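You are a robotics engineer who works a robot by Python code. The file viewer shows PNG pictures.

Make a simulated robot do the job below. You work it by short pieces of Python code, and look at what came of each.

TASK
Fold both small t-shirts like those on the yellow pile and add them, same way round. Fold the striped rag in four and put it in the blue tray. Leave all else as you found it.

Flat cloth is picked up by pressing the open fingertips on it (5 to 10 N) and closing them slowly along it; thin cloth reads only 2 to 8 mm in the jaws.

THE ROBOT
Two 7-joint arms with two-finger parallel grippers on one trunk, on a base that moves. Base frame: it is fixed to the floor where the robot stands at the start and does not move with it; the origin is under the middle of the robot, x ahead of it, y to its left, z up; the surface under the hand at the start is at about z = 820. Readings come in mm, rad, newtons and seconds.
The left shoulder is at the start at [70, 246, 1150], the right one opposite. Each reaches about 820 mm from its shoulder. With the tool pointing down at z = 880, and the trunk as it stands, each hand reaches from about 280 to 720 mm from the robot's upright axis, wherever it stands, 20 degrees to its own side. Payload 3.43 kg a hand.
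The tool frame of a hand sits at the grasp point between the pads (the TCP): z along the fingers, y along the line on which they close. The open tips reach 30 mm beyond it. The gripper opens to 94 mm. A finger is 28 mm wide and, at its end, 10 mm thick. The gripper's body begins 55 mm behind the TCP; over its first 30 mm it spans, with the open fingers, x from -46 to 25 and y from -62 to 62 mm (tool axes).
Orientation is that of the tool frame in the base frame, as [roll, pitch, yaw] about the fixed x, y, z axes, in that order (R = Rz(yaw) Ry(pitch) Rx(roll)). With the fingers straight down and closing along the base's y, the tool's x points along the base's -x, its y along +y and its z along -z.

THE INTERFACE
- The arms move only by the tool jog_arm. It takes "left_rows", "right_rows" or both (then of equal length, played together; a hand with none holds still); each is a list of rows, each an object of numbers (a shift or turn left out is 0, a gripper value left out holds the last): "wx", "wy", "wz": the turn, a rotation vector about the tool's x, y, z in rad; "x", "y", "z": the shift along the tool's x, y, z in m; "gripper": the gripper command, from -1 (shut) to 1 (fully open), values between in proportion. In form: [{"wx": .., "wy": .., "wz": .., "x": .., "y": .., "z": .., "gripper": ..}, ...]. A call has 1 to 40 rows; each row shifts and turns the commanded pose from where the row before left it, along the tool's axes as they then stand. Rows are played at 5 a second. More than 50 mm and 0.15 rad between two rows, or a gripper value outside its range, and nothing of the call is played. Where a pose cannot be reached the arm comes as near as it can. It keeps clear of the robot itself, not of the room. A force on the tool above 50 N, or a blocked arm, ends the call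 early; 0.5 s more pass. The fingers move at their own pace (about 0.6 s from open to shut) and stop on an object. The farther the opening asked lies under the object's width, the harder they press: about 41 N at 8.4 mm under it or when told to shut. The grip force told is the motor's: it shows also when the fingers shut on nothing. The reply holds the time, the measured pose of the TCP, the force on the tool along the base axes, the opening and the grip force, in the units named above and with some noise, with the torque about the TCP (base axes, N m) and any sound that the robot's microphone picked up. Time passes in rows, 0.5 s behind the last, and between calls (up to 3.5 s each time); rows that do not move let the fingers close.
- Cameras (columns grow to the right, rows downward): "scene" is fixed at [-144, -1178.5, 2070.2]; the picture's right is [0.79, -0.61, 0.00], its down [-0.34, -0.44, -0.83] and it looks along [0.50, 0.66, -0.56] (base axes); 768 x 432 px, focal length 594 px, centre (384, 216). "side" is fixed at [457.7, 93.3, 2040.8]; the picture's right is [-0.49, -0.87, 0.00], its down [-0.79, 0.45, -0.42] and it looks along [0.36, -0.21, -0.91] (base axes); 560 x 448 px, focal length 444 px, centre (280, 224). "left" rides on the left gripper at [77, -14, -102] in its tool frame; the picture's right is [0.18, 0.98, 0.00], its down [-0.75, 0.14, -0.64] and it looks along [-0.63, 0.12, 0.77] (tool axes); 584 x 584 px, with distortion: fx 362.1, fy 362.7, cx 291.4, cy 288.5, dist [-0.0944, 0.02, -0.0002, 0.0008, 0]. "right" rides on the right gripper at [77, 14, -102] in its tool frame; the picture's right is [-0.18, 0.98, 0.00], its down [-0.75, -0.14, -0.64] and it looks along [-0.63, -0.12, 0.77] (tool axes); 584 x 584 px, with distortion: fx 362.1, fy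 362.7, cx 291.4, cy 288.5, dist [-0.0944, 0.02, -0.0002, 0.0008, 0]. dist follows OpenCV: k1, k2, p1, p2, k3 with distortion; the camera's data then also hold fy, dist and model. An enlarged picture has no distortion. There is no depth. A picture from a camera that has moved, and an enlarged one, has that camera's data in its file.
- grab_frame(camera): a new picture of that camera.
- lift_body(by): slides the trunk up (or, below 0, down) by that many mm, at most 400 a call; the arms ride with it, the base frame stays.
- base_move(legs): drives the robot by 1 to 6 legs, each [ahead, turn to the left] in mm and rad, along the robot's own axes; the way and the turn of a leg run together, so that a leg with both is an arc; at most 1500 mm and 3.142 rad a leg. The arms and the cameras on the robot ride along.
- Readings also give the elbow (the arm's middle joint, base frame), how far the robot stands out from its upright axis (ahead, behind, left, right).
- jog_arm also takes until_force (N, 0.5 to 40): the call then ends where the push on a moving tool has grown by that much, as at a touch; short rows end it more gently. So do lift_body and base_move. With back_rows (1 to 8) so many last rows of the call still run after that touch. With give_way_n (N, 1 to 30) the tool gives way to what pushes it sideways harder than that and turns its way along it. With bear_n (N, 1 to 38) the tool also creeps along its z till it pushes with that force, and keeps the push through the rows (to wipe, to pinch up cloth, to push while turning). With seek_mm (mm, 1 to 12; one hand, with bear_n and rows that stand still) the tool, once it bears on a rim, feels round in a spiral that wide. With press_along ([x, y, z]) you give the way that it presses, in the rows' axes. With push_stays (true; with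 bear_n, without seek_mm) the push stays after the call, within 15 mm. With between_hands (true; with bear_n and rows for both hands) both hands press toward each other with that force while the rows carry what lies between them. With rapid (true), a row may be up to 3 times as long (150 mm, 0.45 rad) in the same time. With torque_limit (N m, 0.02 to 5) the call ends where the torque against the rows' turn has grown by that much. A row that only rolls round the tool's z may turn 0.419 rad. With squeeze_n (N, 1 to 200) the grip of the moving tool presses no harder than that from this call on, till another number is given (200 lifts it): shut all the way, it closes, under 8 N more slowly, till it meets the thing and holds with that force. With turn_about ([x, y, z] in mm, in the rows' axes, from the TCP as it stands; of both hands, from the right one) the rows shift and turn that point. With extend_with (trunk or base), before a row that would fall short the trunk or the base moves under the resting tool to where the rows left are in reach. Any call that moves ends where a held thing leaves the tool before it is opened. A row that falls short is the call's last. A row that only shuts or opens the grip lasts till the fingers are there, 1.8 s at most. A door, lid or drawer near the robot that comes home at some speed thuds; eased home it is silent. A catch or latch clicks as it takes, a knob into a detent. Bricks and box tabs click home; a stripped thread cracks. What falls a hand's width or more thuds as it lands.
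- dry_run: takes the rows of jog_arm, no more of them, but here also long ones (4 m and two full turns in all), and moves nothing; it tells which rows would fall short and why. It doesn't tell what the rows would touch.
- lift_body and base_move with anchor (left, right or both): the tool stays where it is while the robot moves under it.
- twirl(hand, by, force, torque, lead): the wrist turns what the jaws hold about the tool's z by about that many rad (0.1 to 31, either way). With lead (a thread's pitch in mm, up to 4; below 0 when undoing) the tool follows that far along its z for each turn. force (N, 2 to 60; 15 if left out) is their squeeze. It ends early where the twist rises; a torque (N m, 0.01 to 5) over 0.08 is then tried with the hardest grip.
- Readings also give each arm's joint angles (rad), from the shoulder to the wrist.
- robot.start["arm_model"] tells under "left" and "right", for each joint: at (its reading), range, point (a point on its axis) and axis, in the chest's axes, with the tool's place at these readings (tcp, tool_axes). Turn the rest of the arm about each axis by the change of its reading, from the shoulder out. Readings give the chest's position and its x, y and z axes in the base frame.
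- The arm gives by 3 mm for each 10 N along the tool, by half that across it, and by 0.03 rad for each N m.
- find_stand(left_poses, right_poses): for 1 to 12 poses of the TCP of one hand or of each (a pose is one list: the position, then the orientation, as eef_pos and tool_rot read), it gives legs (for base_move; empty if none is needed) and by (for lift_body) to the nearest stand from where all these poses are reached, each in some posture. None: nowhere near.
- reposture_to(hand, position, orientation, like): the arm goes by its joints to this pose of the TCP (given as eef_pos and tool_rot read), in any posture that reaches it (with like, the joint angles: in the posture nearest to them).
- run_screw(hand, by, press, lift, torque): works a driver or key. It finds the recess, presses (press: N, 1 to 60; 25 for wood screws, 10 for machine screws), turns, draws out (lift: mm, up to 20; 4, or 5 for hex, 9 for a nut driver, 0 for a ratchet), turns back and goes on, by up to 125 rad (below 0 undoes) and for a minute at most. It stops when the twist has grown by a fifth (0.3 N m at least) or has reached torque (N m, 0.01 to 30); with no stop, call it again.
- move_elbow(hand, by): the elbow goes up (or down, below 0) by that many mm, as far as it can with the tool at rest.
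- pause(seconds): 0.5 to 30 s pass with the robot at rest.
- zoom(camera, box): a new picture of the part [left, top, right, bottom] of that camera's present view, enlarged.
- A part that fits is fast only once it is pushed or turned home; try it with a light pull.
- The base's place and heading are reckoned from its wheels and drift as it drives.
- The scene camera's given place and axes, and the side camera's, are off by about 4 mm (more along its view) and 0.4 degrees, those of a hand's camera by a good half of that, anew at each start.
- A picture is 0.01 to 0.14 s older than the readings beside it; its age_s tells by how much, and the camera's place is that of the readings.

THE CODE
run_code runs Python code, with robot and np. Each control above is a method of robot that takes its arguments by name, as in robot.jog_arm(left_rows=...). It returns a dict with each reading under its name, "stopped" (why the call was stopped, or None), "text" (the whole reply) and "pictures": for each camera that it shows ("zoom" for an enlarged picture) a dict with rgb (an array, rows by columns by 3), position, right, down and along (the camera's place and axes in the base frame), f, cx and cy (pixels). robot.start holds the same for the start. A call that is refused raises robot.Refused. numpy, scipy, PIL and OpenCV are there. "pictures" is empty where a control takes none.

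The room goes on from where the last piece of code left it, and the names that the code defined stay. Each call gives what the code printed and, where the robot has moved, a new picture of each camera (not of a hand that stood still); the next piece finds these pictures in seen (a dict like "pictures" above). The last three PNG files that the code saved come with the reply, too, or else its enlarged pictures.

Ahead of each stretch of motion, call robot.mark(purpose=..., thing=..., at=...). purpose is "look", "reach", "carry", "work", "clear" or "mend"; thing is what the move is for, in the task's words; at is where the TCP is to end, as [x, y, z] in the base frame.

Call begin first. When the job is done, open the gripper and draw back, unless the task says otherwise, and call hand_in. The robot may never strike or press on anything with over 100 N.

Request:
begin()

```text
The code runs in /workdir/runs/start0.
t: 0.0
left_eef_pos: [417.7, 72.2, 1412.9]
left_tool_rot: [3.14, 0.003, -3.136]
left_force: [0.0, 0.0, 0.0]
left_torque: [0.0, 0.0, 0.0]
left_grip_width: 94.0
left_gripper_force: 0.0
left_joint angles: [2.841, -0.028, 0.677, 0.819, 1.101, -2.859, 1.868]
left_elbow: [177.0, 220.0, 1420.0]
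right_eef_pos: [478.6, -339.6, 1365.5]
right_tool_rot: [3.14, 0.002, 3.138]
right_force: [0.0, 0.0, 0.0]
right_torque: [0.0, 0.0, 0.0]
right_grip_width: 94.0
right_gripper_force: 0.0
right_joint angles: [2.726, -0.187, -0.742, 0.948, 2.559, 2.557, 1.634]
right_elbow: [207.0, -212.0, 1405.0]
trunk travel left (down, up): [-730.0, 110.0]
robot x, y, heading: [1.8, 0.3, 0.004]
stands out: [530.0, 270.0, 310.0, 400.0]
chest position: [0.2, -0.1, 1150.2]
chest axes: [[1.0, 0.0, -0.0001], [0.0, 1.0, 0.0], [0.0001, 0.0, 1.0]]
at 0 s; pictures: scene, right, left, side
```

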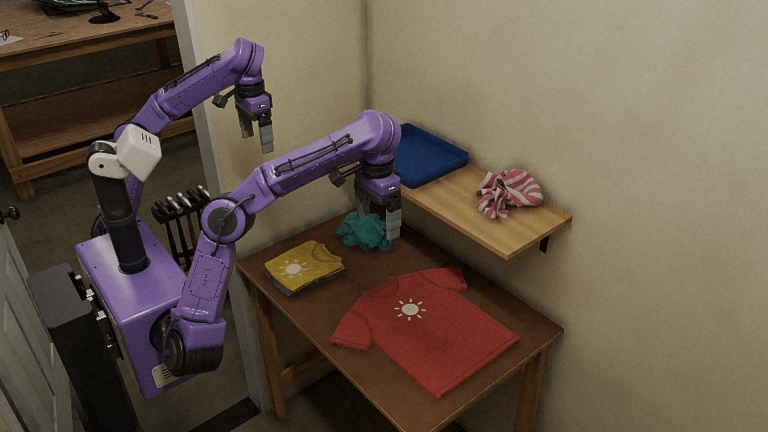

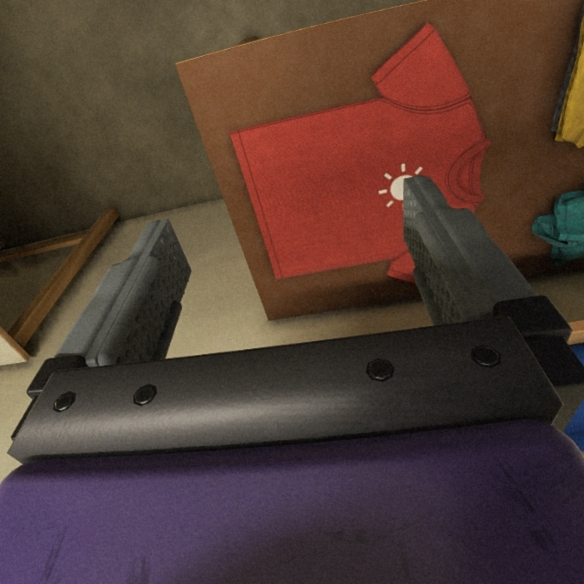

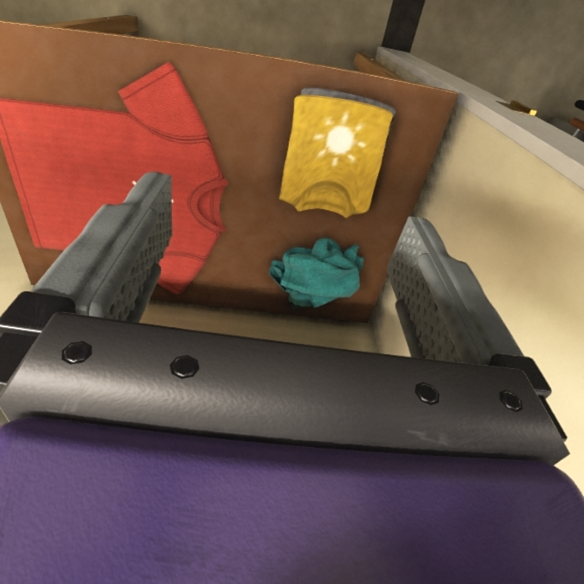

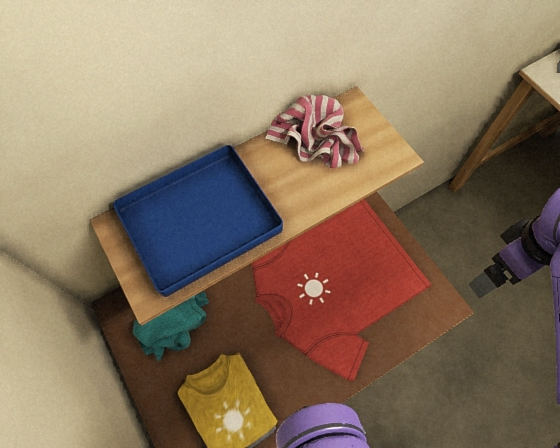

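```python
import numpy as np, cv2, os
from PIL import Image
print(robot.start.keys())
for k,v in robot.start.items():
    if k not in ('pictures','text'): print(k, v)
for k,p in robot.start['pictures'].items():
    print(k, {a:(b if a!='rgb' else b.shape) for a,b in p.items()})
def save(p,name):
    Image.fromarray(p['rgb'] if isinstance(p,dict) else p).save(name)
z1=robot.zoom(camera='scene',box=[240,200,420,310])['pictures']['zoom']
z2=robot.zoom(camera='side',box=[120,280,300,448])['pictures']['zoom']
z3=robot.zoom(camera='left',box=[250,70,410,320])['pictures']['zoom']
save(z1,'a1.png');save(z2,'a2.png');save(z3,'a3.png')
print({a:(b if a!='rgb' else b.shape) for a,b in z1.items()})
```

```text
dict_keys(['stopped', 'text', 't', 'left_eef_pos', 'left_tool_rot', 'left_force', 'left_torque', 'left_grip_width', 'left_gripper_force', 'left_joint angles', 'left_elbow', 'right_eef_pos', 'right_tool_rot', 'right_force', 'right_torque', 'right_grip_width', 'right_gripper_force', 'right_joint angles', 'right_elbow', 'trunk travel left (down, up)', 'robot x, y, heading', 'stands out', 'chest position', 'chest axes', 'pictures', 'arm_model'])
stopped None
t 0.0
left_eef_pos [417.7, 72.2, 1412.9]
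left_tool_rot [3.14, 0.003, -3.136]
left_force [0.0, 0.0, 0.0]
left_torque [0.0, 0.0, 0.0]
left_grip_width 94.0
left_gripper_force 0.0
left_joint angles [2.841, -0.028, 0.677, 0.819, 1.101, -2.859, 1.868]
left_elbow [177.0, 220.0, 1420.0]
right_eef_pos [478.6, -339.6, 1365.5]
right_tool_rot [3.14, 0.002, 3.138]
right_force [0.0, 0.0, 0.0]
right_torque [0.0, 0.0, 0.0]
right_grip_width 94.0
right_gripper_force 0.0
right_joint angles [2.726, -0.187, -0.742, 0.948, 2.559, 2.557, 1.634]
right_elbow [207.0, -212.0, 1405.0]
trunk travel left (down, up) [-730.0, 110.0]
robot x, y, heading [1.8, 0.3, 0.004]
stands out [530.0, 270.0, 310.0, 400.0]
chest position [0.2, -0.1, 1150.2]
chest axes [[1.0, 0.0, -0.0001], [0.0, 1.0, 0.0], [0.0001, 0.0, 1.0]]
arm_model {'left': {'at': [2.84192, -0.02827, 0.67806, 0.81891, 1.10218, -2.8585, 1.8682], 'range': [[-1.15192, 2.96706], [-0.40143, 2.56563], [-2.56563, 2.56563], [0.03491, 2.51327], [-2.86234, 2.86234], [-2.86234, 2.86234], [-3.00197, 3.00197]], 'point': [[69.8, 177.1, 0.1], [69.8, 246.3, 0.1], [95.5, 243.9, 83.0], [177.2, 219.6, 269.3], [247.9, 180.6, 345.5], [416.5, 72.0, 452.9], [416.7, 72.1, 397.9]], 'axis': [[0.0, -1.0, 0.0], [-0.9555, 0.0, 0.2951], [-0.295, 0.0282, -0.9551], [0.6058, 0.7785, -0.1642], [-0.7412, 0.4772, -0.4721], [-0.8311, 0.2491, 0.4972], [-0.004, -0.0014, 1.0]], 'slides': [False, False, False, False, False, False, False], 'tcp': [417.3, 72.3, 262.9], 'tool_axes': [[-1.0, -0.0046, -0.004], [-0.0047, 1.0, 0.0014], [0.004, 0.0014, -1.0]]}, 'right': {'at': [2.72533, -0.18745, -0.74124, 0.94719, 2.55848, 2.55726, 1.63345], 'range': [[-1.15192, 2.96706], [-0.40143, 2.56563], [-2.56563, 2.56563], [0.03491, 2.51327], [-2.86234, 2.86234], [-2.86234, 2.86234], [-3.00197, 3.00197]], 'point': [[69.8, -177.0, 0.1], [69.8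, -246.2, 0.1], [104.3, -230.1, 78.1], [206.3, -212.0, 254.9], [291.2, -242.0, 319.9], [477.9, -339.7, 405.5], [478.0, -339.7, 350.5]], 'axis': [[0.0, -1.0, 0.0], [0.9147, 0.0, -0.4042], [0.3971, 0.1863, 0.8987], [0.562, 0.7247, -0.3986], [0.8209, -0.4297, 0.3761], [0.8651, 0.0521, -0.4988], [0.0015, 0.0009, -1.0]], 'slides': [False, False, False, False, False, False, False], 'tcp': [478.2, -339.6, 215.5], 'tool_axes': [[-1.0, 0.003, -0.0015], [0.003, 1.0, 0.0009], [0.0015, 0.0009, -1.0]]}}
scene {'position': array([ -144. , -1178.5,  2070.2]), 'right': array([ 0.7924, -0.61  ,  0.    ]), 'down': array([-0.3424, -0.4449, -0.8275]), 'along': array([ 0.5048,  0.6558, -0.5614]), 'f': 593.5, 'cx': 384.0, 'cy': 216.0, 'age_s': 0.105, 'rgb': (432, 768, 3)}
right {'position': array([ 401. , -326.3, 1467.3]), 'right': array([1.865e-01, 9.824e-01, 9.000e-04]), 'down': array([ 0.7532, -0.1435,  0.6419]), 'along': array([ 0.6308, -0.119 , -0.7668]), 'f': 362.1, 'cx': 291.4, 'cy': 288.5, 'fy': 362.7, 'dist': array([-0.0944,  0.02  , -0.0002,  0.0008,  0.    ]), 'model': 'radial', 'age_s': 0.039, 'rgb': (584, 584, 3)}
left {'position': array([ 340.6,   57.8, 1515.7]), 'right': array([-0.1892,  0.9819,  0.001 ]), 'down': array([0.7511, 0.1441, 0.6444]), 'along': array([ 0.6326,  0.1226, -0.7647]), 'f': 362.1, 'cx': 291.4, 'cy': 288.5, 'fy': 362.7, 'dist': array([-0.0944,  0.02  , -0.0002,  0.0008,  0.    ]), 'model': 'radial', 'age_s': 0.043, 'rgb': (584, 584, 3)}
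side {'position': array([ 457.7,   93.3, 2040.8]), 'right': array([-0.4936, -0.8697,  0.    ]), 'down': array([-0.7907,  0.4487, -0.4163]), 'along': array([ 0.3621, -0.2055, -0.9092]), 'f': 444.4, 'cx': 280.0, 'cy': 224.0, 'age_s': 0.09, 'rgb': (448, 560, 3)}
{'position': array([ -144. , -1178.5,  2070.2]), 'right': array([ 0.7924, -0.61  ,  0.    ]), 'down': array([-0.3424, -0.4449, -0.8275]), 'along': array([ 0.5048,  0.6558, -0.5614]), 'f': 2330.7, 'cx': 596.1, 'cy': 62.8, 'age_s': 0.105, 'rgb': (432, 768, 3)}
at 0 s; pictures: a1.png, a2.png, a3.png
```

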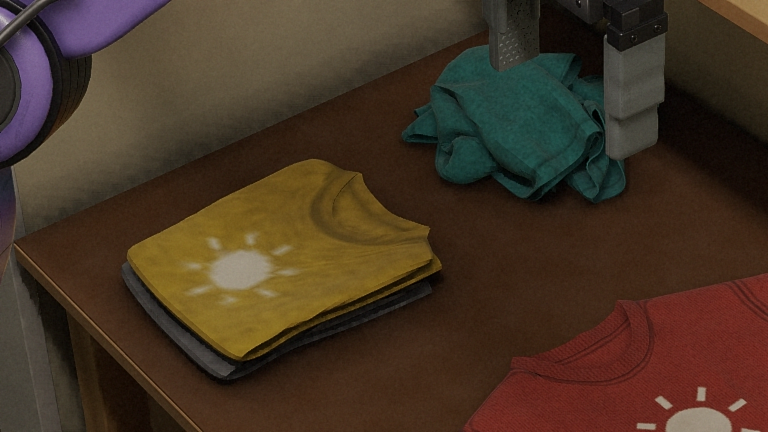

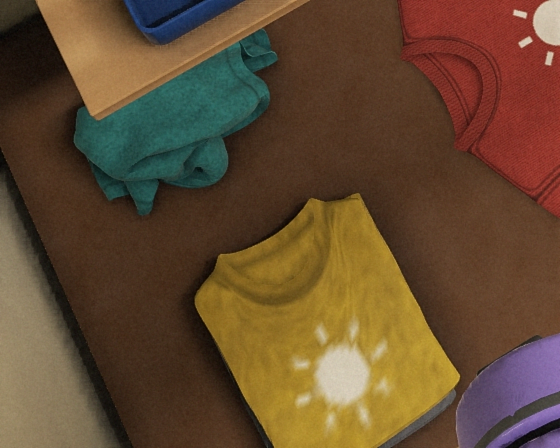

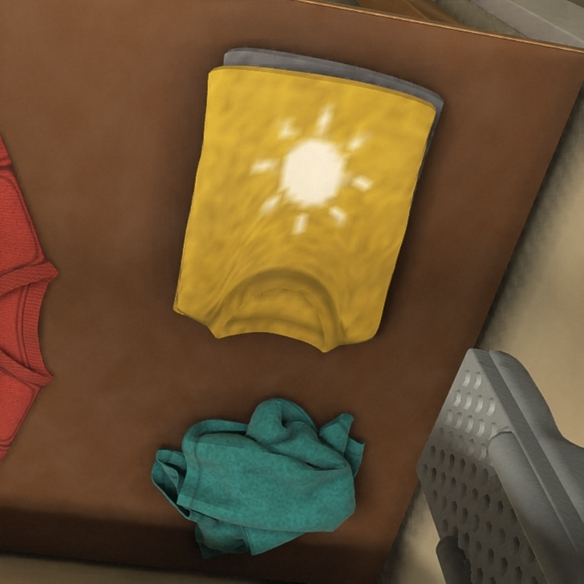

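```python
def ray(p,u,v):
    if 'dist' in p and p.get('dist') is not None:
        K=np.array([[p['f'],0,p['cx']],[0,p.get('fy',p['f']),p['cy']],[0,0,1.]])
        x,y=cv2.undistortPoints(np.array([[[u,v]]],float),K,np.array(p['dist'],float))[0,0]
    else:
        x=(u-p['cx'])/p['f'];y=(v-p['cy'])/p['f']
    d=np.array(p['along'])+x*np.array(p['right'])+y*np.array(p['down'])
    return np.array(p['position'],float),d/np.linalg.norm(d)
def onz(p,u,v,z):
    o,d=ray(p,u,v);return o+d*(z-o[2])/d[2]
def proj(p,P):
    P=np.asarray(P,float);q=P-np.array(p['position'])
    Z=q@np.array(p['along']);x=q@np.array(p['right'])/Z;y=q@np.array(p['down'])/Z
    if 'dist' in p and p.get('dist') is not None:
        k1,k2,p1,p2,k3=p['dist'];r2=x*x+y*y;s=1+k1*r2+k2*r2*r2+k3*r2**3
        x,y=x*s+2*p1*x*y+p2*(r2+2*x*x),y*s+p1*(r2+2*y*y)+2*p2*x*y
    u=p['cx']+p['f']*x;v=p['cy']+p.get('fy',p['f'])*y
    u=np.where(Z>1,u,-1e4)
    return np.stack([u,v],-1)
def tri(*obs):
    A=np.zeros((3,3));b=np.zeros(3);rs=[]
    for p,u,v in obs:
        o,d=ray(p,u,v);M=np.eye(3)-np.outer(d,d);A+=M;b+=M@o;rs.append((o,M))
    X=np.linalg.solve(A,b)
    return X,[round(float(np.linalg.norm(M@(X-o))),1) for o,M in rs]
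def ortho(p,z,xr=(300,1000),yr=(-550,550),s=1.0,grid=50,gain=1.0):
    # picture: up=+x, left=+y
    xs=np.arange(xr[1],xr[0],-1/s);ys=np.arange(yr[1],yr[0],-1/s)
    X,Y=np.meshgrid(xs,ys,indexing='ij')
    uv=proj(p,np.stack([X,Y,np.full_like(X,z)],-1)).astype(np.float32)
    im=cv2.remap(np.ascontiguousarray(p['rgb']),uv[...,0],uv[...,1],cv2.INTER_CUBIC)
    if gain!=1: im=np.clip(im.astype(float)*gain,0,255).astype(np.uint8)
    if grid:
        ov=im.copy()
        for x in range(int(np.ceil(xr[0]/grid)*grid),int(xr[1])+1,grid):
            r=int(round((xr[1]-x)*s));cv2.line(ov,(0,r),(im.shape[1],r),(255,255,255),1)
        for y in range(int(np.ceil(yr[0]/grid)*grid),int(yr[1])+1,grid):
            c=int(round((yr[1]-y)*s));cv2.line(ov,(c,0),(c,im.shape[0]),(255,255,255),1)
        im=cv2.addWeighted(ov,0.25,im,0.75,0)
        for x in range(int(np.ceil(xr[0]/grid)*grid),int(xr[1])+1,grid):
            r=int(round((xr[1]-x)*s));cv2.putText(im,str(x),(2,r+4),cv2.FONT_HERSHEY_SIMPLEX,0.38,(255,255,0),1,cv2.LINE_AA)
        for y in range(int(np.ceil(yr[0]/grid)*grid),int(yr[1])+1,grid):
            c=int(round((yr[1]-y)*s));cv2.putText(im,str(y),(c-14,12),cv2.FONT_HERSHEY_SIMPLEX,0.38,(0,255,255),1,cv2.LINE_AA)
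    return im
S=robot.start['pictures']
print('table corner near-right',tri((S['side'],473,314),(S['right'],177,63)))
print('sun',tri((S['side'],313.5,288.5),(S['scene'],409.5,309.5)))
print('table near-left',tri((S['scene'],236,262),(S['left'],459,93)))
print('table far-right',tri((S['scene'],564,330),(S['right'],269,320)))
print('hem near',tri((S['scene'],438,397),(S['right'],231,134),(S['side'],430,284)))
print('sleeve near',tri((S['scene'],331,341),(S['right'],429,23),(S['side'],353,380),(S['left'],169,62)))
print('yellow sun',tri((S['scene'],292.5,269),(S['side'],233,420),(S['left'],340,139)))
print('shelf near-right',tri((S['scene'],508,255),(S['side'],423,161)))
print('shelf far-right',tri((S['scene'],572,216),(S['side'],357,86)))
print('tray far right',tri((S['scene'],468,153),(S['side'],231,145)))
print('tray near right',tri((S['scene'],410,183),(S['side'],284,226)))
save(ortho(S['scene'],820,gain=1.4),'a1.png');save(ortho(S['left'],820),'a2.png');save(ortho(S['right'],820),'a3.png')
```

```text
table corner near-right (array([ 443.88801892, -524.36948368,  796.06861388]), [1.9, 1.9])
sun (array([ 726.22190138, -167.81682287,  821.68513115]), [4.7, 4.7])
table near-left (array([416.95449131, 378.22629853, 812.70740194]), [3.7, 3.7])
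table far-right (array([1040.57334706, -505.10900245,  808.62749604]), [3.8, 3.8])
hem near (array([ 572.92153664, -464.34850407,  821.22942266]), [7.6, 3.9, 4.5])
sleeve near (array([ 464.00701   , -129.28298643,  821.6099636 ]), [6.8, 2.4, 3.1, 1.8])
yellow sun (array([529.52418071, 184.23183948, 851.09973051]), [1.9, 1.0, 1.5])
shelf near-right (array([ 779.6140388 , -462.1311674 , 1186.02166584]), [5.0, 5.0])
shelf far-right (array([1035.02627309, -452.75935594, 1187.86291633]), [5.6, 5.6])
tray far right (array([1001.37017646,  -91.98590776, 1234.29299662]), [5.1, 5.1])
tray near right (array([ 778.21022044,  -97.87236233, 1218.27214262]), [0.8, 0.8])
at 0 s; pictures: a1.png, a2.png, a3.png
```

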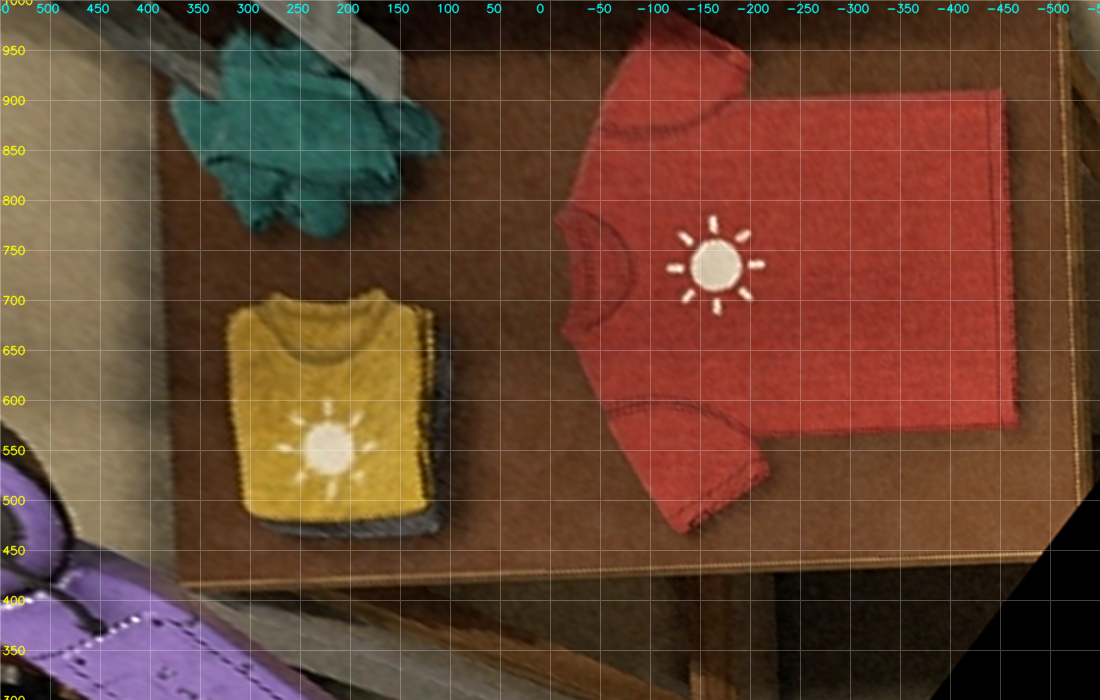

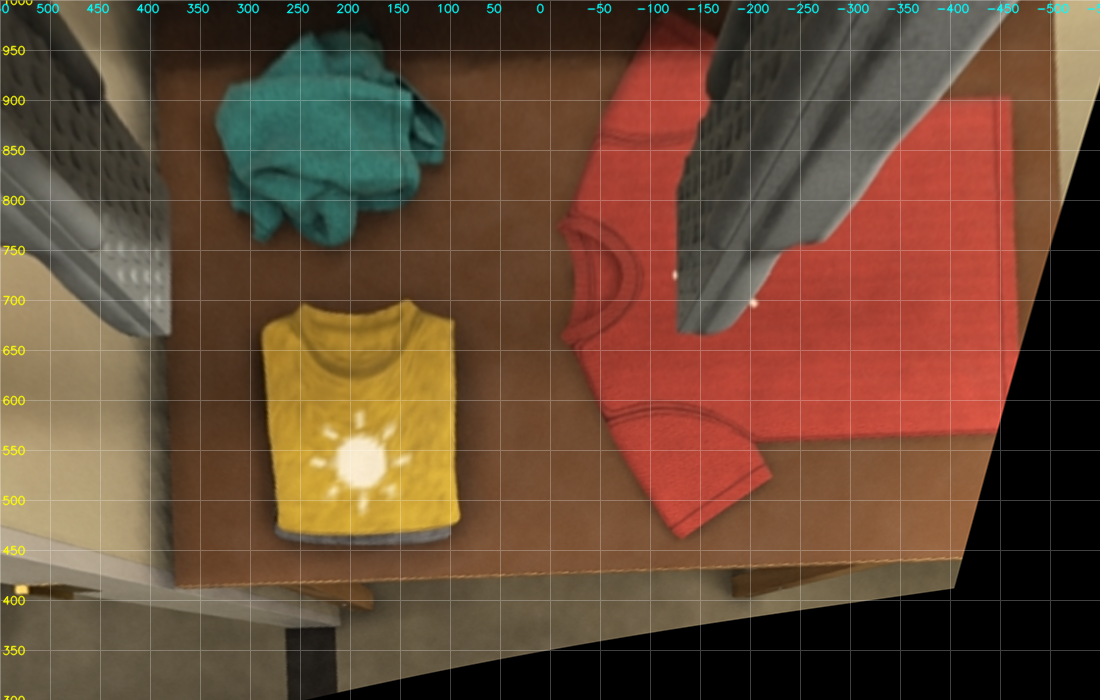

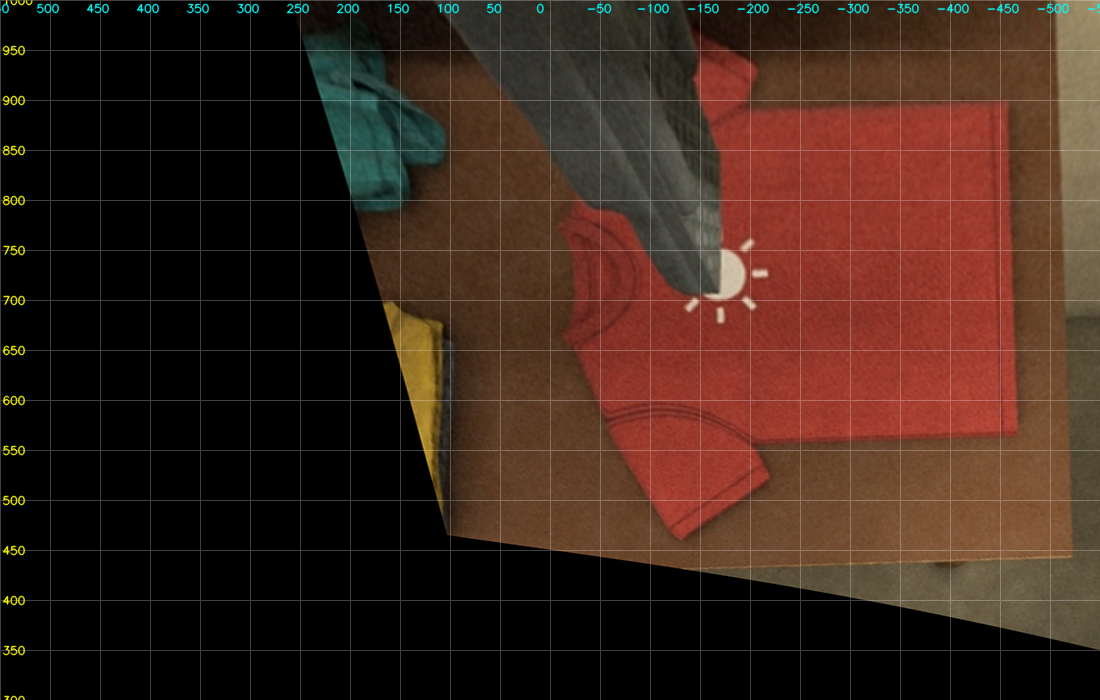

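```python
def Z(cam,box): return robot.zoom(camera=cam,box=box)['pictures']['zoom']
def br(im,g=1.0,gam=1.0):
    im=im['rgb'] if isinstance(im,dict) else im
    return np.clip(255*(im/255.*g)**gam,0,255).astype(np.uint8)
def up(im,k): return cv2.resize(im,None,fx=k,fy=k,interpolation=cv2.INTER_CUBIC)
def hcat(*ims):
    h=max(i.shape[0] for i in ims)
    return np.hstack([np.pad(i,((0,h-i.shape[0]),(0,4),(0,0))) for i in ims])
def vcat(*ims):
    w=max(i.shape[1] for i in ims)
    return np.vstack([np.pad(i,((0,4),(0,w-i.shape[1]),(0,0))) for i in ims])
tl=Z('left',[262,222,372,332]);ts=Z('scene',[320,205,410,260]);
rs=Z('side',[255,85,375,180]);rc=Z('scene',[460,162,560,222])
py=Z('scene',[255,235,355,300]);rr=Z('right',[500,0,584,160])
save(hcat(br(tl,1.3,.8),br(ts,1.6,.8)),'a1.png');save(hcat(br(rs),br(rc,1.2)),'a2.png');save(hcat(br(py,1.6,.7),br(rr,1.3,.8)),'a3.png')
```

```text
at 0 s; pictures: a1.png, a2.png, a3.png
```

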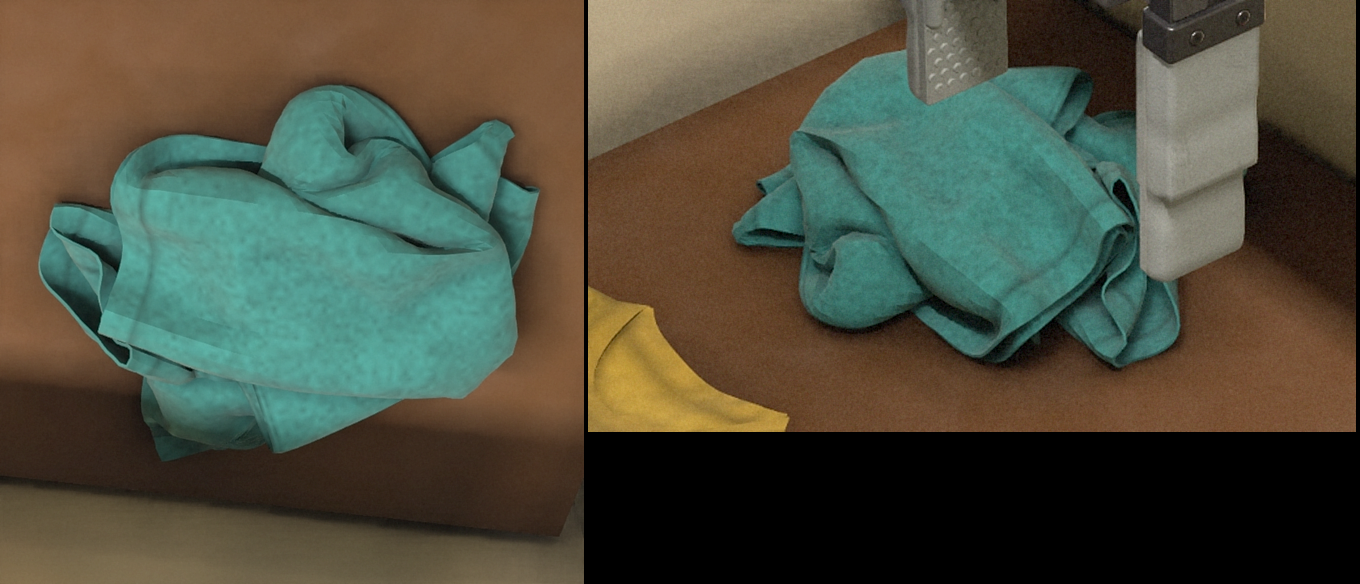

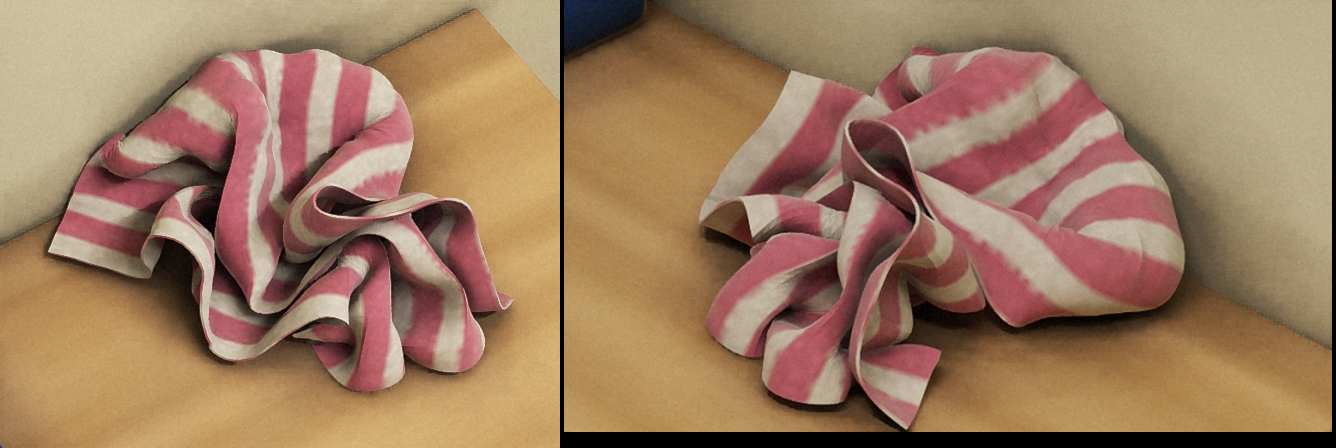

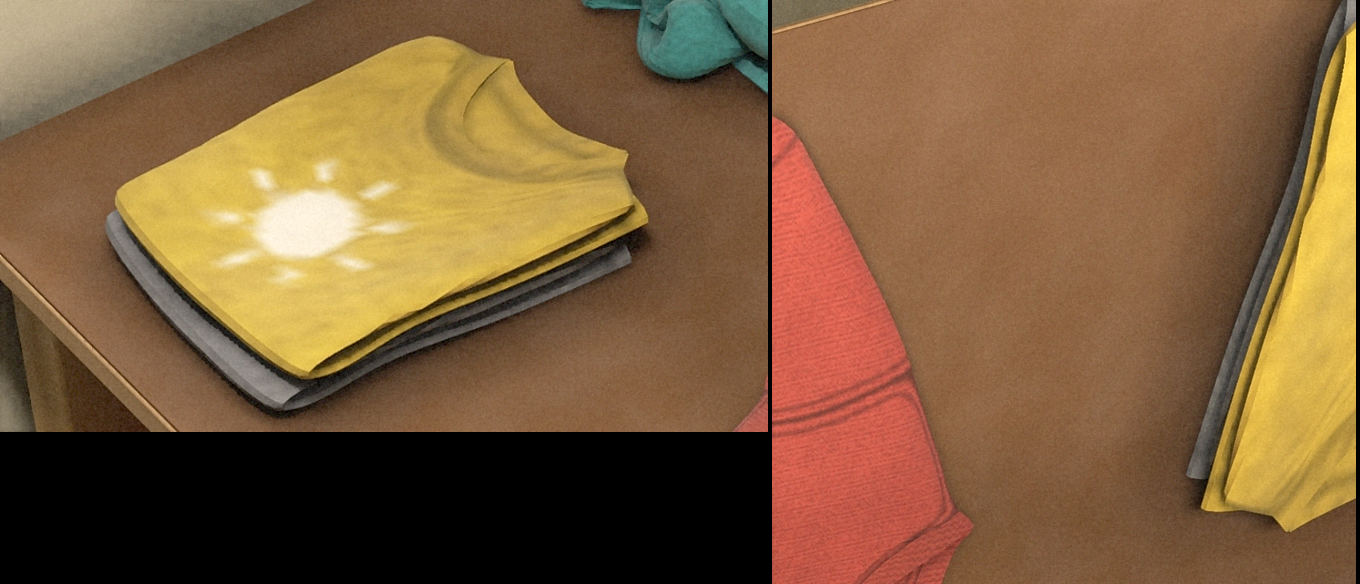

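```python
np.set_printoptions(precision=1,suppress=True,linewidth=160)
print('near-left leg foot',onz(S['scene'],281,420,0))
print('near-right leg foot',onz(S['left'],137,25,0), onz(S['right'],250,38,0))
print('threshold',onz(S['scene'],258,412,0),onz(S['scene'],195,430,0))
print('door knob',tri((S['scene'],12,213),(S['scene'],12.1,213.1))[0] if 0 else onz(S['scene'],12,213,1000))
print('shelf corners side',[onz(S['side'],u,v,1187) for u,v in [(423,161),(357,86),(90,221),(140,322)]])
print('tray rim',[onz(S['side'],u,v,1227) for u,v in [(231,145),(284,226),(160,295),(112,203)]])
print('yellow',[onz(S['left'],u,v,848) for u,v in [(296,97),(393,113),(368,211),(280,199),(299,213),(347,219),(340,139)]])
a=Z('scene',[0,180,320,432]);b=Z('scene',[220,240,580,432]);c=Z('left',[300,0,584,200])
save(br(a,1.3,.7),'a1.png');save(br(b,1.5,.6),'a2.png');save(br(c,1.2,.8),'a3.png')
r=robot.dry_run(left_rows=[{'x':-0.2,'y':-0.11,'z':0.5}],right_rows=[{'x':-0.16,'y':-0.11,'z':0.5}])
print(r['text']);print(r.keys())
```

```text
near-left leg foot [466.9 311.4   0. ]
near-right leg foot [ 503.8 -465.9    0. ] [ 477.1 -485.2    0. ]
threshold [410.3 404.8   0. ] [166.6 482.    0. ]
door knob [-125.1  819.7 1000. ]
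shelf corners side [array([ 774.4, -458. , 1187. ]), array([1029.3, -449.2, 1187. ]), array([1002.6,  247.1, 1187. ]), array([ 750.5,  236.1, 1187. ])]
tray rim [array([1000.5,  -91.2, 1227. ]), array([ 774. ,  -95.4, 1227. ]), array([ 765.5,  177.6, 1227. ]), array([ 993.9,  186.7, 1227. ])]
yellow [array([474.4,  92. , 848. ]), array([466.1, 263.4, 848. ]), array([658.8, 280.2, 848. ]), array([667.1,  98. , 848. ]), array([690.8, 141.8, 848. ]), array([685.2, 242.9, 848. ]), array([528.9, 184.3, 848. ])]
every row is in reach
dict_keys(['stopped', 'text', 'every row is in reach', 'pictures'])
at 0 s; pictures: scene, side, a1.png, a2.png, a3.png
```

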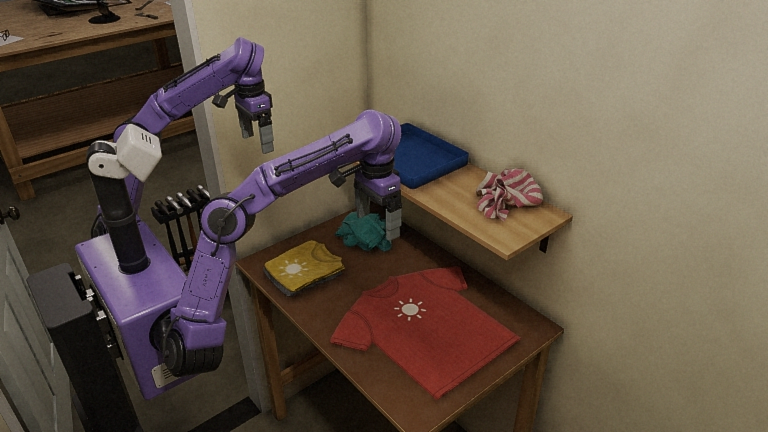

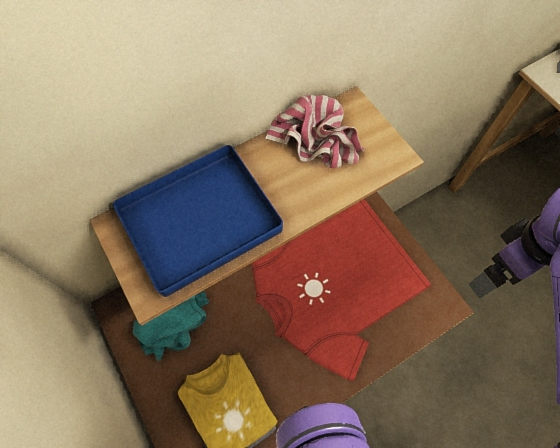

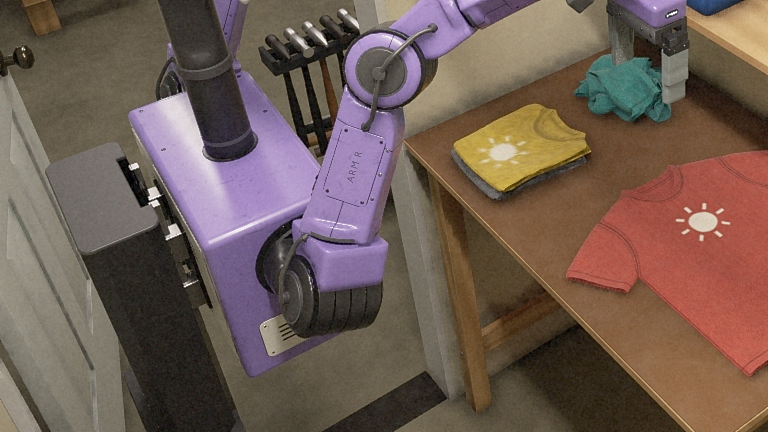

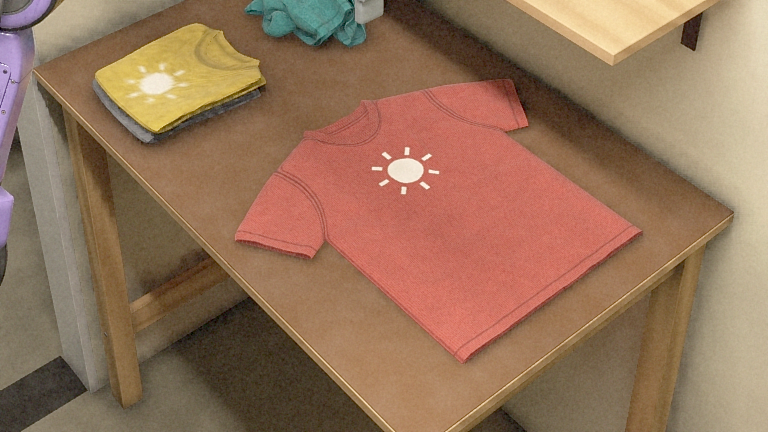

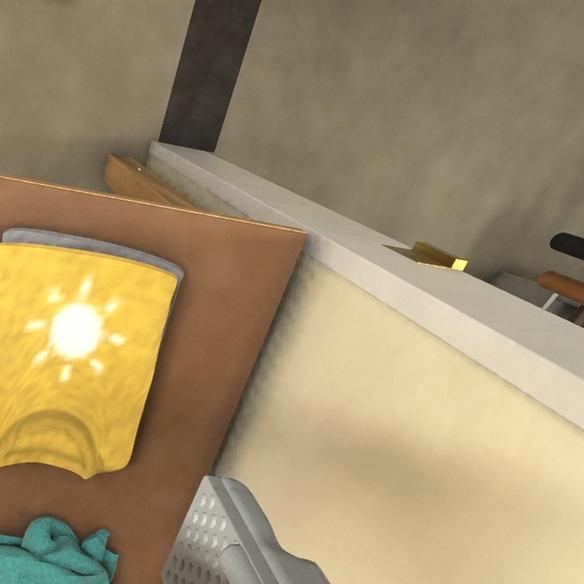

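```python
from scipy.spatial.transform import Rotation as Rot, Slerp
from scipy.optimize import least_squares
AM=robot.start['arm_model']
def Rz(a): return Rot.from_euler('z',a).as_matrix()
def Ry(a): return Rot.from_euler('y',a).as_matrix()
def Rx(a): return Rot.from_euler('x',a).as_matrix()
def rv2m(v):
    t=np.linalg.norm(v)
    if t<1e-12: return np.eye(3)
    k=v/t;K=np.array([[0,-k[2],k[1]],[k[2],0,-k[0]],[-k[1],k[0],0]])
    return np.eye(3)+np.sin(t)*K+(1-np.cos(t))*K@K
D0=np.diag([-1.,1,-1])
d2r=np.pi/180
def TR(yaw=0,lean=0,ldir=0):
    # tool down; yaw (deg) 0 = camera on the -x side; fingers lean by 'lean' deg toward heading ldir
    ax=np.array([np.sin(ldir*d2r),-np.cos(ldir*d2r),0])
    return rv2m(ax*lean*d2r)@Rz(yaw*d2r)@D0
def fk(h,q,base=(0,0,0),cz=1150.):
    m=AM[h];R=np.eye(3);t=np.zeros(3);pts=[];axs=[]
    for i in range(7):
        p=np.array(m['point'][i]);a=np.array(m['axis'][i]);a=a/np.linalg.norm(a)
        pts.append(R@p+t);axs.append(R@a)
        Ri=rv2m(a*(q[i]-m['at'][i]));t=t+R@(p-Ri@p);R=R@Ri
    tcp=R@np.array(m['tcp'])+t;Rt=R@np.array(m['tool_axes']).T
    B=Rz(base[2]);o=np.array([base[0],base[1],cz])
    return B@tcp+o,B@Rt,[B@p+o for p in pts],[B@a for a in axs]
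def ik(h,p,R,q0,base=(0,0,0),cz=1150.,it=60,wn=0.0):
    rg=np.array(AM[h]['range']);q=np.array(q0,float)
    for _ in range(it):
        t,Rt,pts,axs=fk(h,q,base,cz)
        e=np.r_[(np.array(p)-t)/300,Rot.from_matrix(R@Rt.T).as_rotvec()]
        if np.linalg.norm(e)<2e-4: break
        J=np.array([np.r_[np.cross(a,t-pp)/300,a] for a,pp in zip(axs,pts)]).T
        W=np.ones(7)
        for _k in range(3):
            Jw=J*W;dq=W*(Jw.T@np.linalg.solve(Jw@Jw.T+1e-3*np.eye(6),e))
            bad=((q+dq>rg[:,1])|(q+dq<rg[:,0]))&(W>0.5)
            if not bad.any(): break
            W[bad]=0.05
        n=np.abs(dq).max()
        if n>0.3: dq*=0.3/n
        q=np.clip(q+dq,rg[:,0],rg[:,1])
    return q,np.linalg.norm(e[:3])*300,np.linalg.norm(e[3:])
ST=dict(robot.start)
def upd(r):
    global ST
    for k,v in r.items():
        if k not in('pictures','text'): ST[k]=v
    return r
def pose(h): return np.array(ST[h+'_eef_pos'],float),Rot.from_euler('xyz',ST[h+'_tool_rot']).as_matrix()
def simpath(h,wps,base,cz=1150.,q0=None,n=8,pr=True):
    q=np.array(ST[h+'_joint angles'] if q0 is None else q0,float)
    p0,R0,_,_=fk(h,q,base,cz)
    for p,R in wps:
        p=np.array(p,float);dr=Rot.from_matrix(R@R0.T).as_rotvec();worst=0
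        for s in np.linspace(0,1,n+1)[1:]:
            q,ep,er=ik(h,p0+(p-p0)*s,rv2m(dr*s)@R0,q,base,cz);worst=max(worst,ep)
        _,_,pts,_=fk(h,q,base,cz)
        if pr: print(h,p,'q',np.array2string(q,precision=2),'err %.0f/%.2f worst %.0f'%(ep,er,worst),'elbow',pts[3].round(),'wrist',pts[5].round())
        p0,R0=p,R
    return q
for h in('left','right'):
    t,R,pts,_=fk(h,ST[h+'_joint angles'],(0,0,0));print(t,pose(h)[0],np.abs(R-pose(h)[1]).max(),np.linalg.norm(pts[3]-pts[1]),np.linalg.norm(pts[5]-pts[3]))
base=(150,-70,-0.35)
for yl in (-90,90):
    print('left yaw',yl)
    simpath('left',[((637,-50,1000),TR(yl)),((637,-50,853),TR(yl)),((470,-50,1230),TR(yl)),((740,-50,860),TR(yl))],base)
for yr in (90,-90):
    print('right yaw',yr)
    simpath('right',[((640,-445,1000),TR(yr)),((640,-445,853),TR(yr)),((470,-445,1230),TR(yr)),((740,-445,860),TR(yr))],base)
```

```text
[ 417.9   72.9 1412.6] [ 417.7   72.2 1412.9] 0.0012100709945369278 291.06063962773186 335.7963773481383
[ 477.9 -340.  1365.6] [ 478.6 -339.6 1365.5] 0.000822282137124737 291.0754736784088 335.78893647195054
left yaw -90
left [ 637.  -50. 1000.] q [ 2.26  0.81  0.91  2.01 -0.75 -1.53  0.21] err 0/0.00 worst 0 elbow [ 534.  259. 1273.] wrist [ 637.  -50. 1190.]
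left [637. -50. 853.] q [ 1.94  0.74  0.83  1.95 -1.15 -1.21  0.19] err 0/0.00 worst 0 elbow [ 568.  231. 1213.] wrist [ 637.  -50. 1043.]
left [ 470.  -50. 1230.] q [ 2.88  0.75  1.12  2.08  0.13 -2.02  0.59] err 0/0.00 worst 0 elbow [ 428.  279. 1370.] wrist [ 470.  -50. 1420.]
left [740. -50. 860.] q [ 1.83  0.67  0.92  1.55 -0.97 -1.3  -0.1 ] err 0/0.00 worst 0 elbow [ 579.  207. 1195.] wrist [ 740.  -50. 1050.]
left yaw 90
left [ 637.  -50. 1000.] q [ 2.75  0.08  0.22  2.01  0.02 -0.91  2.5 ] err 0/0.00 worst 0 elbow [ 434.  107. 1407.] wrist [ 637.  -50. 1190.]
left [637. -50. 853.] q [ 2.36 -0.01  0.17  1.95 -0.14 -0.5   2.41] err 0/0.00 worst 0 elbow [ 508.   52. 1335.] wrist [ 637.  -50. 1043.]
left [ 470.  -50. 1230.] q [ 2.97  0.47  0.67  2.06  0.26 -1.72  3.  ] err 82/0.35 worst 82 elbow [ 404.  221. 1409.] wrist [ 544.  -76. 1336.]
left [740. -50. 860.] q [ 2.12  0.34  0.4   1.55 -0.52 -0.91  2.69] err 0/0.00 worst 57 elbow [ 564.  131. 1272.] wrist [ 740.  -50. 1050.]
right yaw 90
right [ 640. -445. 1000.] q [ 2.38 -0.06  0.11  1.35  2.77  1.2   1.03] err 0/0.00 worst 0 elbow [ 346. -382. 1339.] wrist [ 640. -445. 1190.]
right [ 640. -445.  853.] q [ 2.07 -0.07  0.1   1.3   2.83  0.9   1.14] err 0/0.00 worst 0 elbow [ 391. -395. 1262.] wrist [ 640. -445. 1043.]
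right [ 470. -445. 1230.] q [2.92 0.68 0.65 1.74 1.8  2.01 1.16] err 0/0.00 worst 0 elbow [ 144. -510. 1375.] wrist [ 470. -445. 1420.]
right [ 740. -445.  860.] q [ 1.48 -0.09  0.74  0.19  1.9   1.6   0.96] err 1/0.00 worst 1 elbow [ 413. -381. 1104.] wrist [ 738. -445. 1050.]
right yaw -90
right [ 640. -445. 1000.] q [ 1.65 -0.03 -0.75  0.03  2.86  2.64  3.  ] err 56/0.47 worst 64 elbow [ 401. -435. 1151.] wrist [ 721. -528. 1190.]
right [ 640. -445.  853.] q [ 1.36  0.01 -0.25  0.03  2.86  2.04  3.  ] err 57/0.74 worst 57 elbow [ 387. -430. 1060.] wrist [ 699. -543. 1006.]
right [ 470. -445. 1230.] q [ 2.96 -0.4  -0.52  1.63  2.86  2.07  3.  ] err 49/0.20 worst 142 elbow [ 234. -257. 1414.] wrist [ 464. -501. 1434.]
right [ 740. -445.  860.] q [ 1.42 -0.05 -0.19  0.03  2.86  1.87  3.  ] err 53/0.82 worst 86 elbow [ 398. -414. 1077.] wrist [ 718. -510. 1042.]
at 0 s; pictures: none, as the robot has not moved
```

```python
def swivel(h,q):
    _,_,pts,_=fk(h,q);S_,E,W=pts[1],pts[3],pts[5]
    u=(W-S_)/np.linalg.norm(W-S_);upv=np.array([0,0,1.])-u*u[2];upv/=np.linalg.norm(upv)
    out=np.cross(upv,u)*(1 if h=='left' else -1)
    e=E-S_;return np.degrees(np.arctan2(e@out,e@upv))   # 0 elbow up, 90 out, 180 down
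def iksw(h,p,R,sw,q0,base,cz=1150.):
    rg=np.array(AM[h]['range'])
    def f(q):
        t,Rt,_,_=fk(h,q,base,cz)
        return np.r_[(t-p)/100,Rot.from_matrix(R@Rt.T).as_rotvec(),((swivel(h,q)-sw+180)%360-180)*d2r*0.3]
    s=least_squares(f,np.clip(q0,rg[:,0]+1e-3,rg[:,1]-1e-3),bounds=(rg[:,0],rg[:,1]),max_nfev=40)
    return s.x,np.linalg.norm(s.fun)
def sols(h,p,R,base,cz=1150.,sws=(20,50,80,110,140),signs=(-1,1),pr=True):
    out=[]
    for sg in signs:
        for sw in sws:
            best=None
            for j5,j7 in[(0,0),(2*sg,0),(-2*sg,0),(0,2),(0,-2),(2*sg,2),(2*sg,-2)]:
                q,e=iksw(h,np.array(p,float),R,sw,[1.5,0.6,0.8*(1 if h=='left' else 1),1.5,j5,1.5*sg,j7],base,cz)
                if e<0.01 and q[5]*sg>0: best=q;break
            if best is not None:
                out.append((sg,sw,best))
                if pr: print('   ',sg,sw,np.array2string(best,precision=2),'elbow',fk(h,best,base,cz)[2][3].round())
    return out
import time;t0=time.time()
base=(150,-70,-0.35)
for h,p,R in[('right',(640,-445,853),TR(90)),('right',(450,-445,1230),TR(90)),('right',(600,-60,860),TR(0)),('left',(637,-50,853),TR(-90)),('left',(740,-445,860),TR(180))]:
    print(h,p);sols(h,p,R,base,sws=(20,60,100))
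print(time.time()-t0,swivel('left',ST['left_joint angles']),swivel('right',ST['right_joint angles']))
```

```text
right (640, -445, 853)
    -1 20 [ 2.03  0.12  0.32  1.3  -0.22 -0.95 -1.28] elbow [ 378. -441. 1253.]
    -1 60 [ 1.75  0.47  0.95  1.3  -0.87 -1.31 -0.86] elbow [ 344. -521. 1182.]
    -1 100 [ 1.25  0.57  1.75  1.3  -1.26 -1.81 -0.64] elbow [ 318. -535. 1074.]
    1 20 [2.03 0.12 0.32 1.3  2.41 0.95 1.35] elbow [ 378. -441. 1253.]
    1 60 [1.75 0.48 0.95 1.3  1.54 1.31 1.55] elbow [ 344. -521. 1182.]
    1 100 [1.25 0.57 1.75 1.3  0.75 1.81 1.36] elbow [ 318. -535. 1074.]
right (450, -445, 1230)
    -1 60 [ 2.89  0.81  0.75  1.8  -0.03 -2.11 -0.51] elbow [ 133. -534. 1353.]
    1 60 [2.9  0.81 0.75 1.81 1.66 2.11 1.18] elbow [ 133. -534. 1353.]
right (600, -60, 860)
    -1 60 [ 1.73 -0.3   1.09  1.21 -0.83 -1.35  1.42] elbow [ 420. -312. 1179.]
    -1 100 [ 1.31 -0.2   1.55  1.21 -1.24 -1.82  1.64] elbow [ 413. -337. 1079.]
    1 60 [ 1.73 -0.3   1.09  1.21  1.55  1.35 -2.48] elbow [ 420. -313. 1179.]
    1 100 [ 1.31 -0.2   1.55  1.21  0.76  1.82 -2.65] elbow [ 413. -337. 1079.]
left (637, -50, 853)
    -1 20 [ 2.32  0.19  0.28  1.95 -0.58 -0.6  -0.35] elbow [ 532.  103. 1323.]
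    -1 60 [ 1.97  0.72  0.79  1.95 -1.13 -1.17  0.18] elbow [ 568.  226. 1221.]
    -1 100 [ 1.11  0.91  1.78  1.95 -1.3  -1.85  0.39] elbow [ 544.  272. 1066.]
    1 20 [2.32 0.19 0.28 1.95 2.26 0.6  2.49] elbow [ 532.  103. 1323.]
    1 60 [1.97 0.72 0.79 1.95 1.37 1.17 2.68] elbow [ 568.  226. 1221.]
    1 100 [1.11 0.91 1.78 1.95 0.66 1.85 2.36] elbow [ 544.  272. 1066.]
left (740, -445, 860)
8.598413467407227 14.691435903907225 -33.63224105858025
at 0 s; pictures: none, as the robot has not moved
```

```python
def G(w): return float(np.clip(2*w/94.-1,-1,1))
GR={'left':94.,'right':94.}
def show(r):
    s='t=%.1f stop=%s base=%s cz=%.0f'%(ST['t'],r.get('stopped'),ST['robot x, y, heading'],ST['chest position'][2])
    for h in('left','right'):
        p,R=pose(h);zz=R[:,2]
        s+='\n %s p=%s rpy=%s F=%s w=%.1f gf=%.0f q=%s elb=%s'%(h,p,np.degrees(ST[h+'_tool_rot']).round(),ST[h+'_force'],ST[h+'_grip_width'],ST[h+'_gripper_force'],np.array2string(np.array(ST[h+'_joint angles']),precision=2),ST[h+'_elbow'])
    ex=[l for l in r.get('text','').split('\n') if l and not any(l.startswith(k) for k in('t:','left_','right_','trunk travel','robot x','stands out','chest '))]
    print(s,*ex,sep='\n')
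def mkrows(p0,R0,poses):
    rows=[]
    for p,R,w in poses:
        d=R0.T@(p-p0)/1000;v=Rot.from_matrix(R0.T@R).as_rotvec()
        row=dict(x=float(d[0]),y=float(d[1]),z=float(d[2]),wx=float(v[0]),wy=float(v[1]),wz=float(v[2]))
        if w is not None: row['gripper']=G(w)
        rows.append(row);p0,R0=p,R
    return rows
def plan(left=None,right=None,step=40.,astep=0.13,ease=True,start=None):
    """waypoints (pos,R or None,width or None); both lists of equal length. returns poses per hand"""
    W={h:w for h,w in(('left',left),('right',right)) if w is not None}
    K={}
    for h,w in W.items():
        p,R=pose(h) if start is None else start[h];L=[(p,R,GR[h])]
        for x in w:
            x=tuple(x)+(None,)*(3-len(x))
            L.append((np.array(x[0],float) if x[0] is not None else L[-1][0],x[1] if x[1] is not None else L[-1][1],x[2] if x[2] is not None else L[-1][2]))
        K[h]=L
    n=len(next(iter(K.values())))-1
    steps=np.broadcast_to(step,(n,))
    cost=[max(max(np.linalg.norm(L[i+1][0]-L[i][0])/steps[i],np.linalg.norm(Rot.from_matrix(L[i][1].T@L[i+1][1]).as_rotvec())/astep,abs(L[i+1][2]-L[i][2])/30.,1e-3) for L in K.values()) for i in range(n)]
    cum=np.r_[0,np.cumsum(cost)];T=cum[-1]
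    if ease and T>2.5:
        N=int(np.ceil(T+1.0));v=np.ones(N);v[0]=v[-1]=0.5
    else:
        N=max(1,int(np.ceil(T)));v=np.ones(N)
    ss=np.cumsum(v)/v.sum()*T
    out={}
    for h,L in K.items():
        P=[];lastw=GR[h]
        for s in ss:
            i=min(n-1,int(np.searchsorted(cum,s-1e-9)-1));i=max(i,0);f=min(1,(s-cum[i])/cost[i])
            a,b=L[i],L[i+1]
            R=a[1]@rv2m(Rot.from_matrix(a[1].T@b[1]).as_rotvec()*f);w=a[2]+(b[2]-a[2])*f
            if abs(w-lastw)>=4 or (f>=1-1e-6 and abs(w-lastw)>0.5): lastw=w;ww=w
            else: ww=None
            P.append((a[0]+(b[0]-a[0])*f,R,ww))
        out[h]=P
    return out
def dry(left=None,right=None,**k):
    P=plan(left,right,**k)
    a={h+'_rows':mkrows(*pose(h),P[h]) for h in P}
    n=len(next(iter(P.values())))
    if n>40:
        idx=np.unique(np.linspace(0,n-1,40).round().astype(int));a={h+'_rows':mkrows(*pose(h),[P[h][i] for i in idx]) for h in P}
    t=robot.dry_run(**a)['text'];print('dry(%d rows):'%n,t);return 'every row is in reach' in t and 'short' not in t
def go(left=None,right=None,step=40.,astep=0.13,ease=True,check=True,quiet=False,**kw):
    if check and not dry(left,right,step=step,astep=astep,ease=ease): raise RuntimeError('not in reach')
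    P=plan(left,right,step,astep,ease)
    a={h+'_rows':mkrows(*pose(h),P[h]) for h in P}
    n=len(next(iter(P.values())));ch=int(np.ceil(n/np.ceil(n/40)))
    for i in range(0,n,ch):
        r=upd(robot.jog_arm(**{k:v[i:i+ch] for k,v in a.items()},**kw))
        for h in P:
            for x in P[h][i:i+ch]:
                if x[2] is not None: GR[h]=x[2]
        if r['stopped']: break
    if not quiet or r['stopped']: show(r)
    return r
def eul(R): return [float(x) for x in Rot.from_matrix(R).as_euler('xyz')]
def bp(): return tuple(ST['robot x, y, heading'])
robot.mark(purpose='reach',thing='red t-shirt, at its hem on the near fold line',at=[643,-446,853])
r=upd(robot.base_move(legs=[[0,-0.5]]));show(r)
b=bp();tgt=np.r_[b[:2],0]+Rz(b[2])@Rz(0.4)@np.array([493,-374,950.]);Rt=Rz(b[2]+0.4)@TR(92)
s=sols('right',tgt,Rt,b,sws=(55,),signs=(-1,));ql=s[0][2]
q0=np.array(ST['right_joint angles'])
print(tgt);print([fk('right',q0+(ql-q0)*f,b)[0].round() for f in np.linspace(0,1,8)])
```

```text
t=2.3 stop=None base=[-3.1, -2.5, -0.505] cz=1150
 left p=[ 400.8 -138.2 1413.3] rpy=[180.   0. 151.] F=[-0.4, 0.3, -1.1] w=94.0 gf=0 q=[ 2.84 -0.03  0.67  0.81  1.11 -2.87  1.87] elb=[261.0, 107.0, 1419.0]
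 right p=[ 255.8 -529.  1365.5] rpy=[180.   0. 151.] F=[-0.5, 0.2, -0.2] w=94.0 gf=0 q=[ 2.72 -0.18 -0.74  0.94  2.56  2.56  1.63] elb=[79.0, -286.0, 1405.0]
    -1 55 [ 1.96  0.38  0.91  1.27 -0.63 -1.46 -0.91] elbow [ 128. -455. 1237.]
[ 448.  -426.1  950. ]
[array([ 251., -532., 1365.]), array([ 226., -650., 1319.]), array([ 302., -736., 1310.]), array([ 455., -731., 1264.]), array([ 578., -620., 1167.]), array([ 593., -476., 1059.]), array([ 522., -398.,  980.]), array([ 448., -426.,  950.])]
at 2 s; pictures: scene, right, left, side
```

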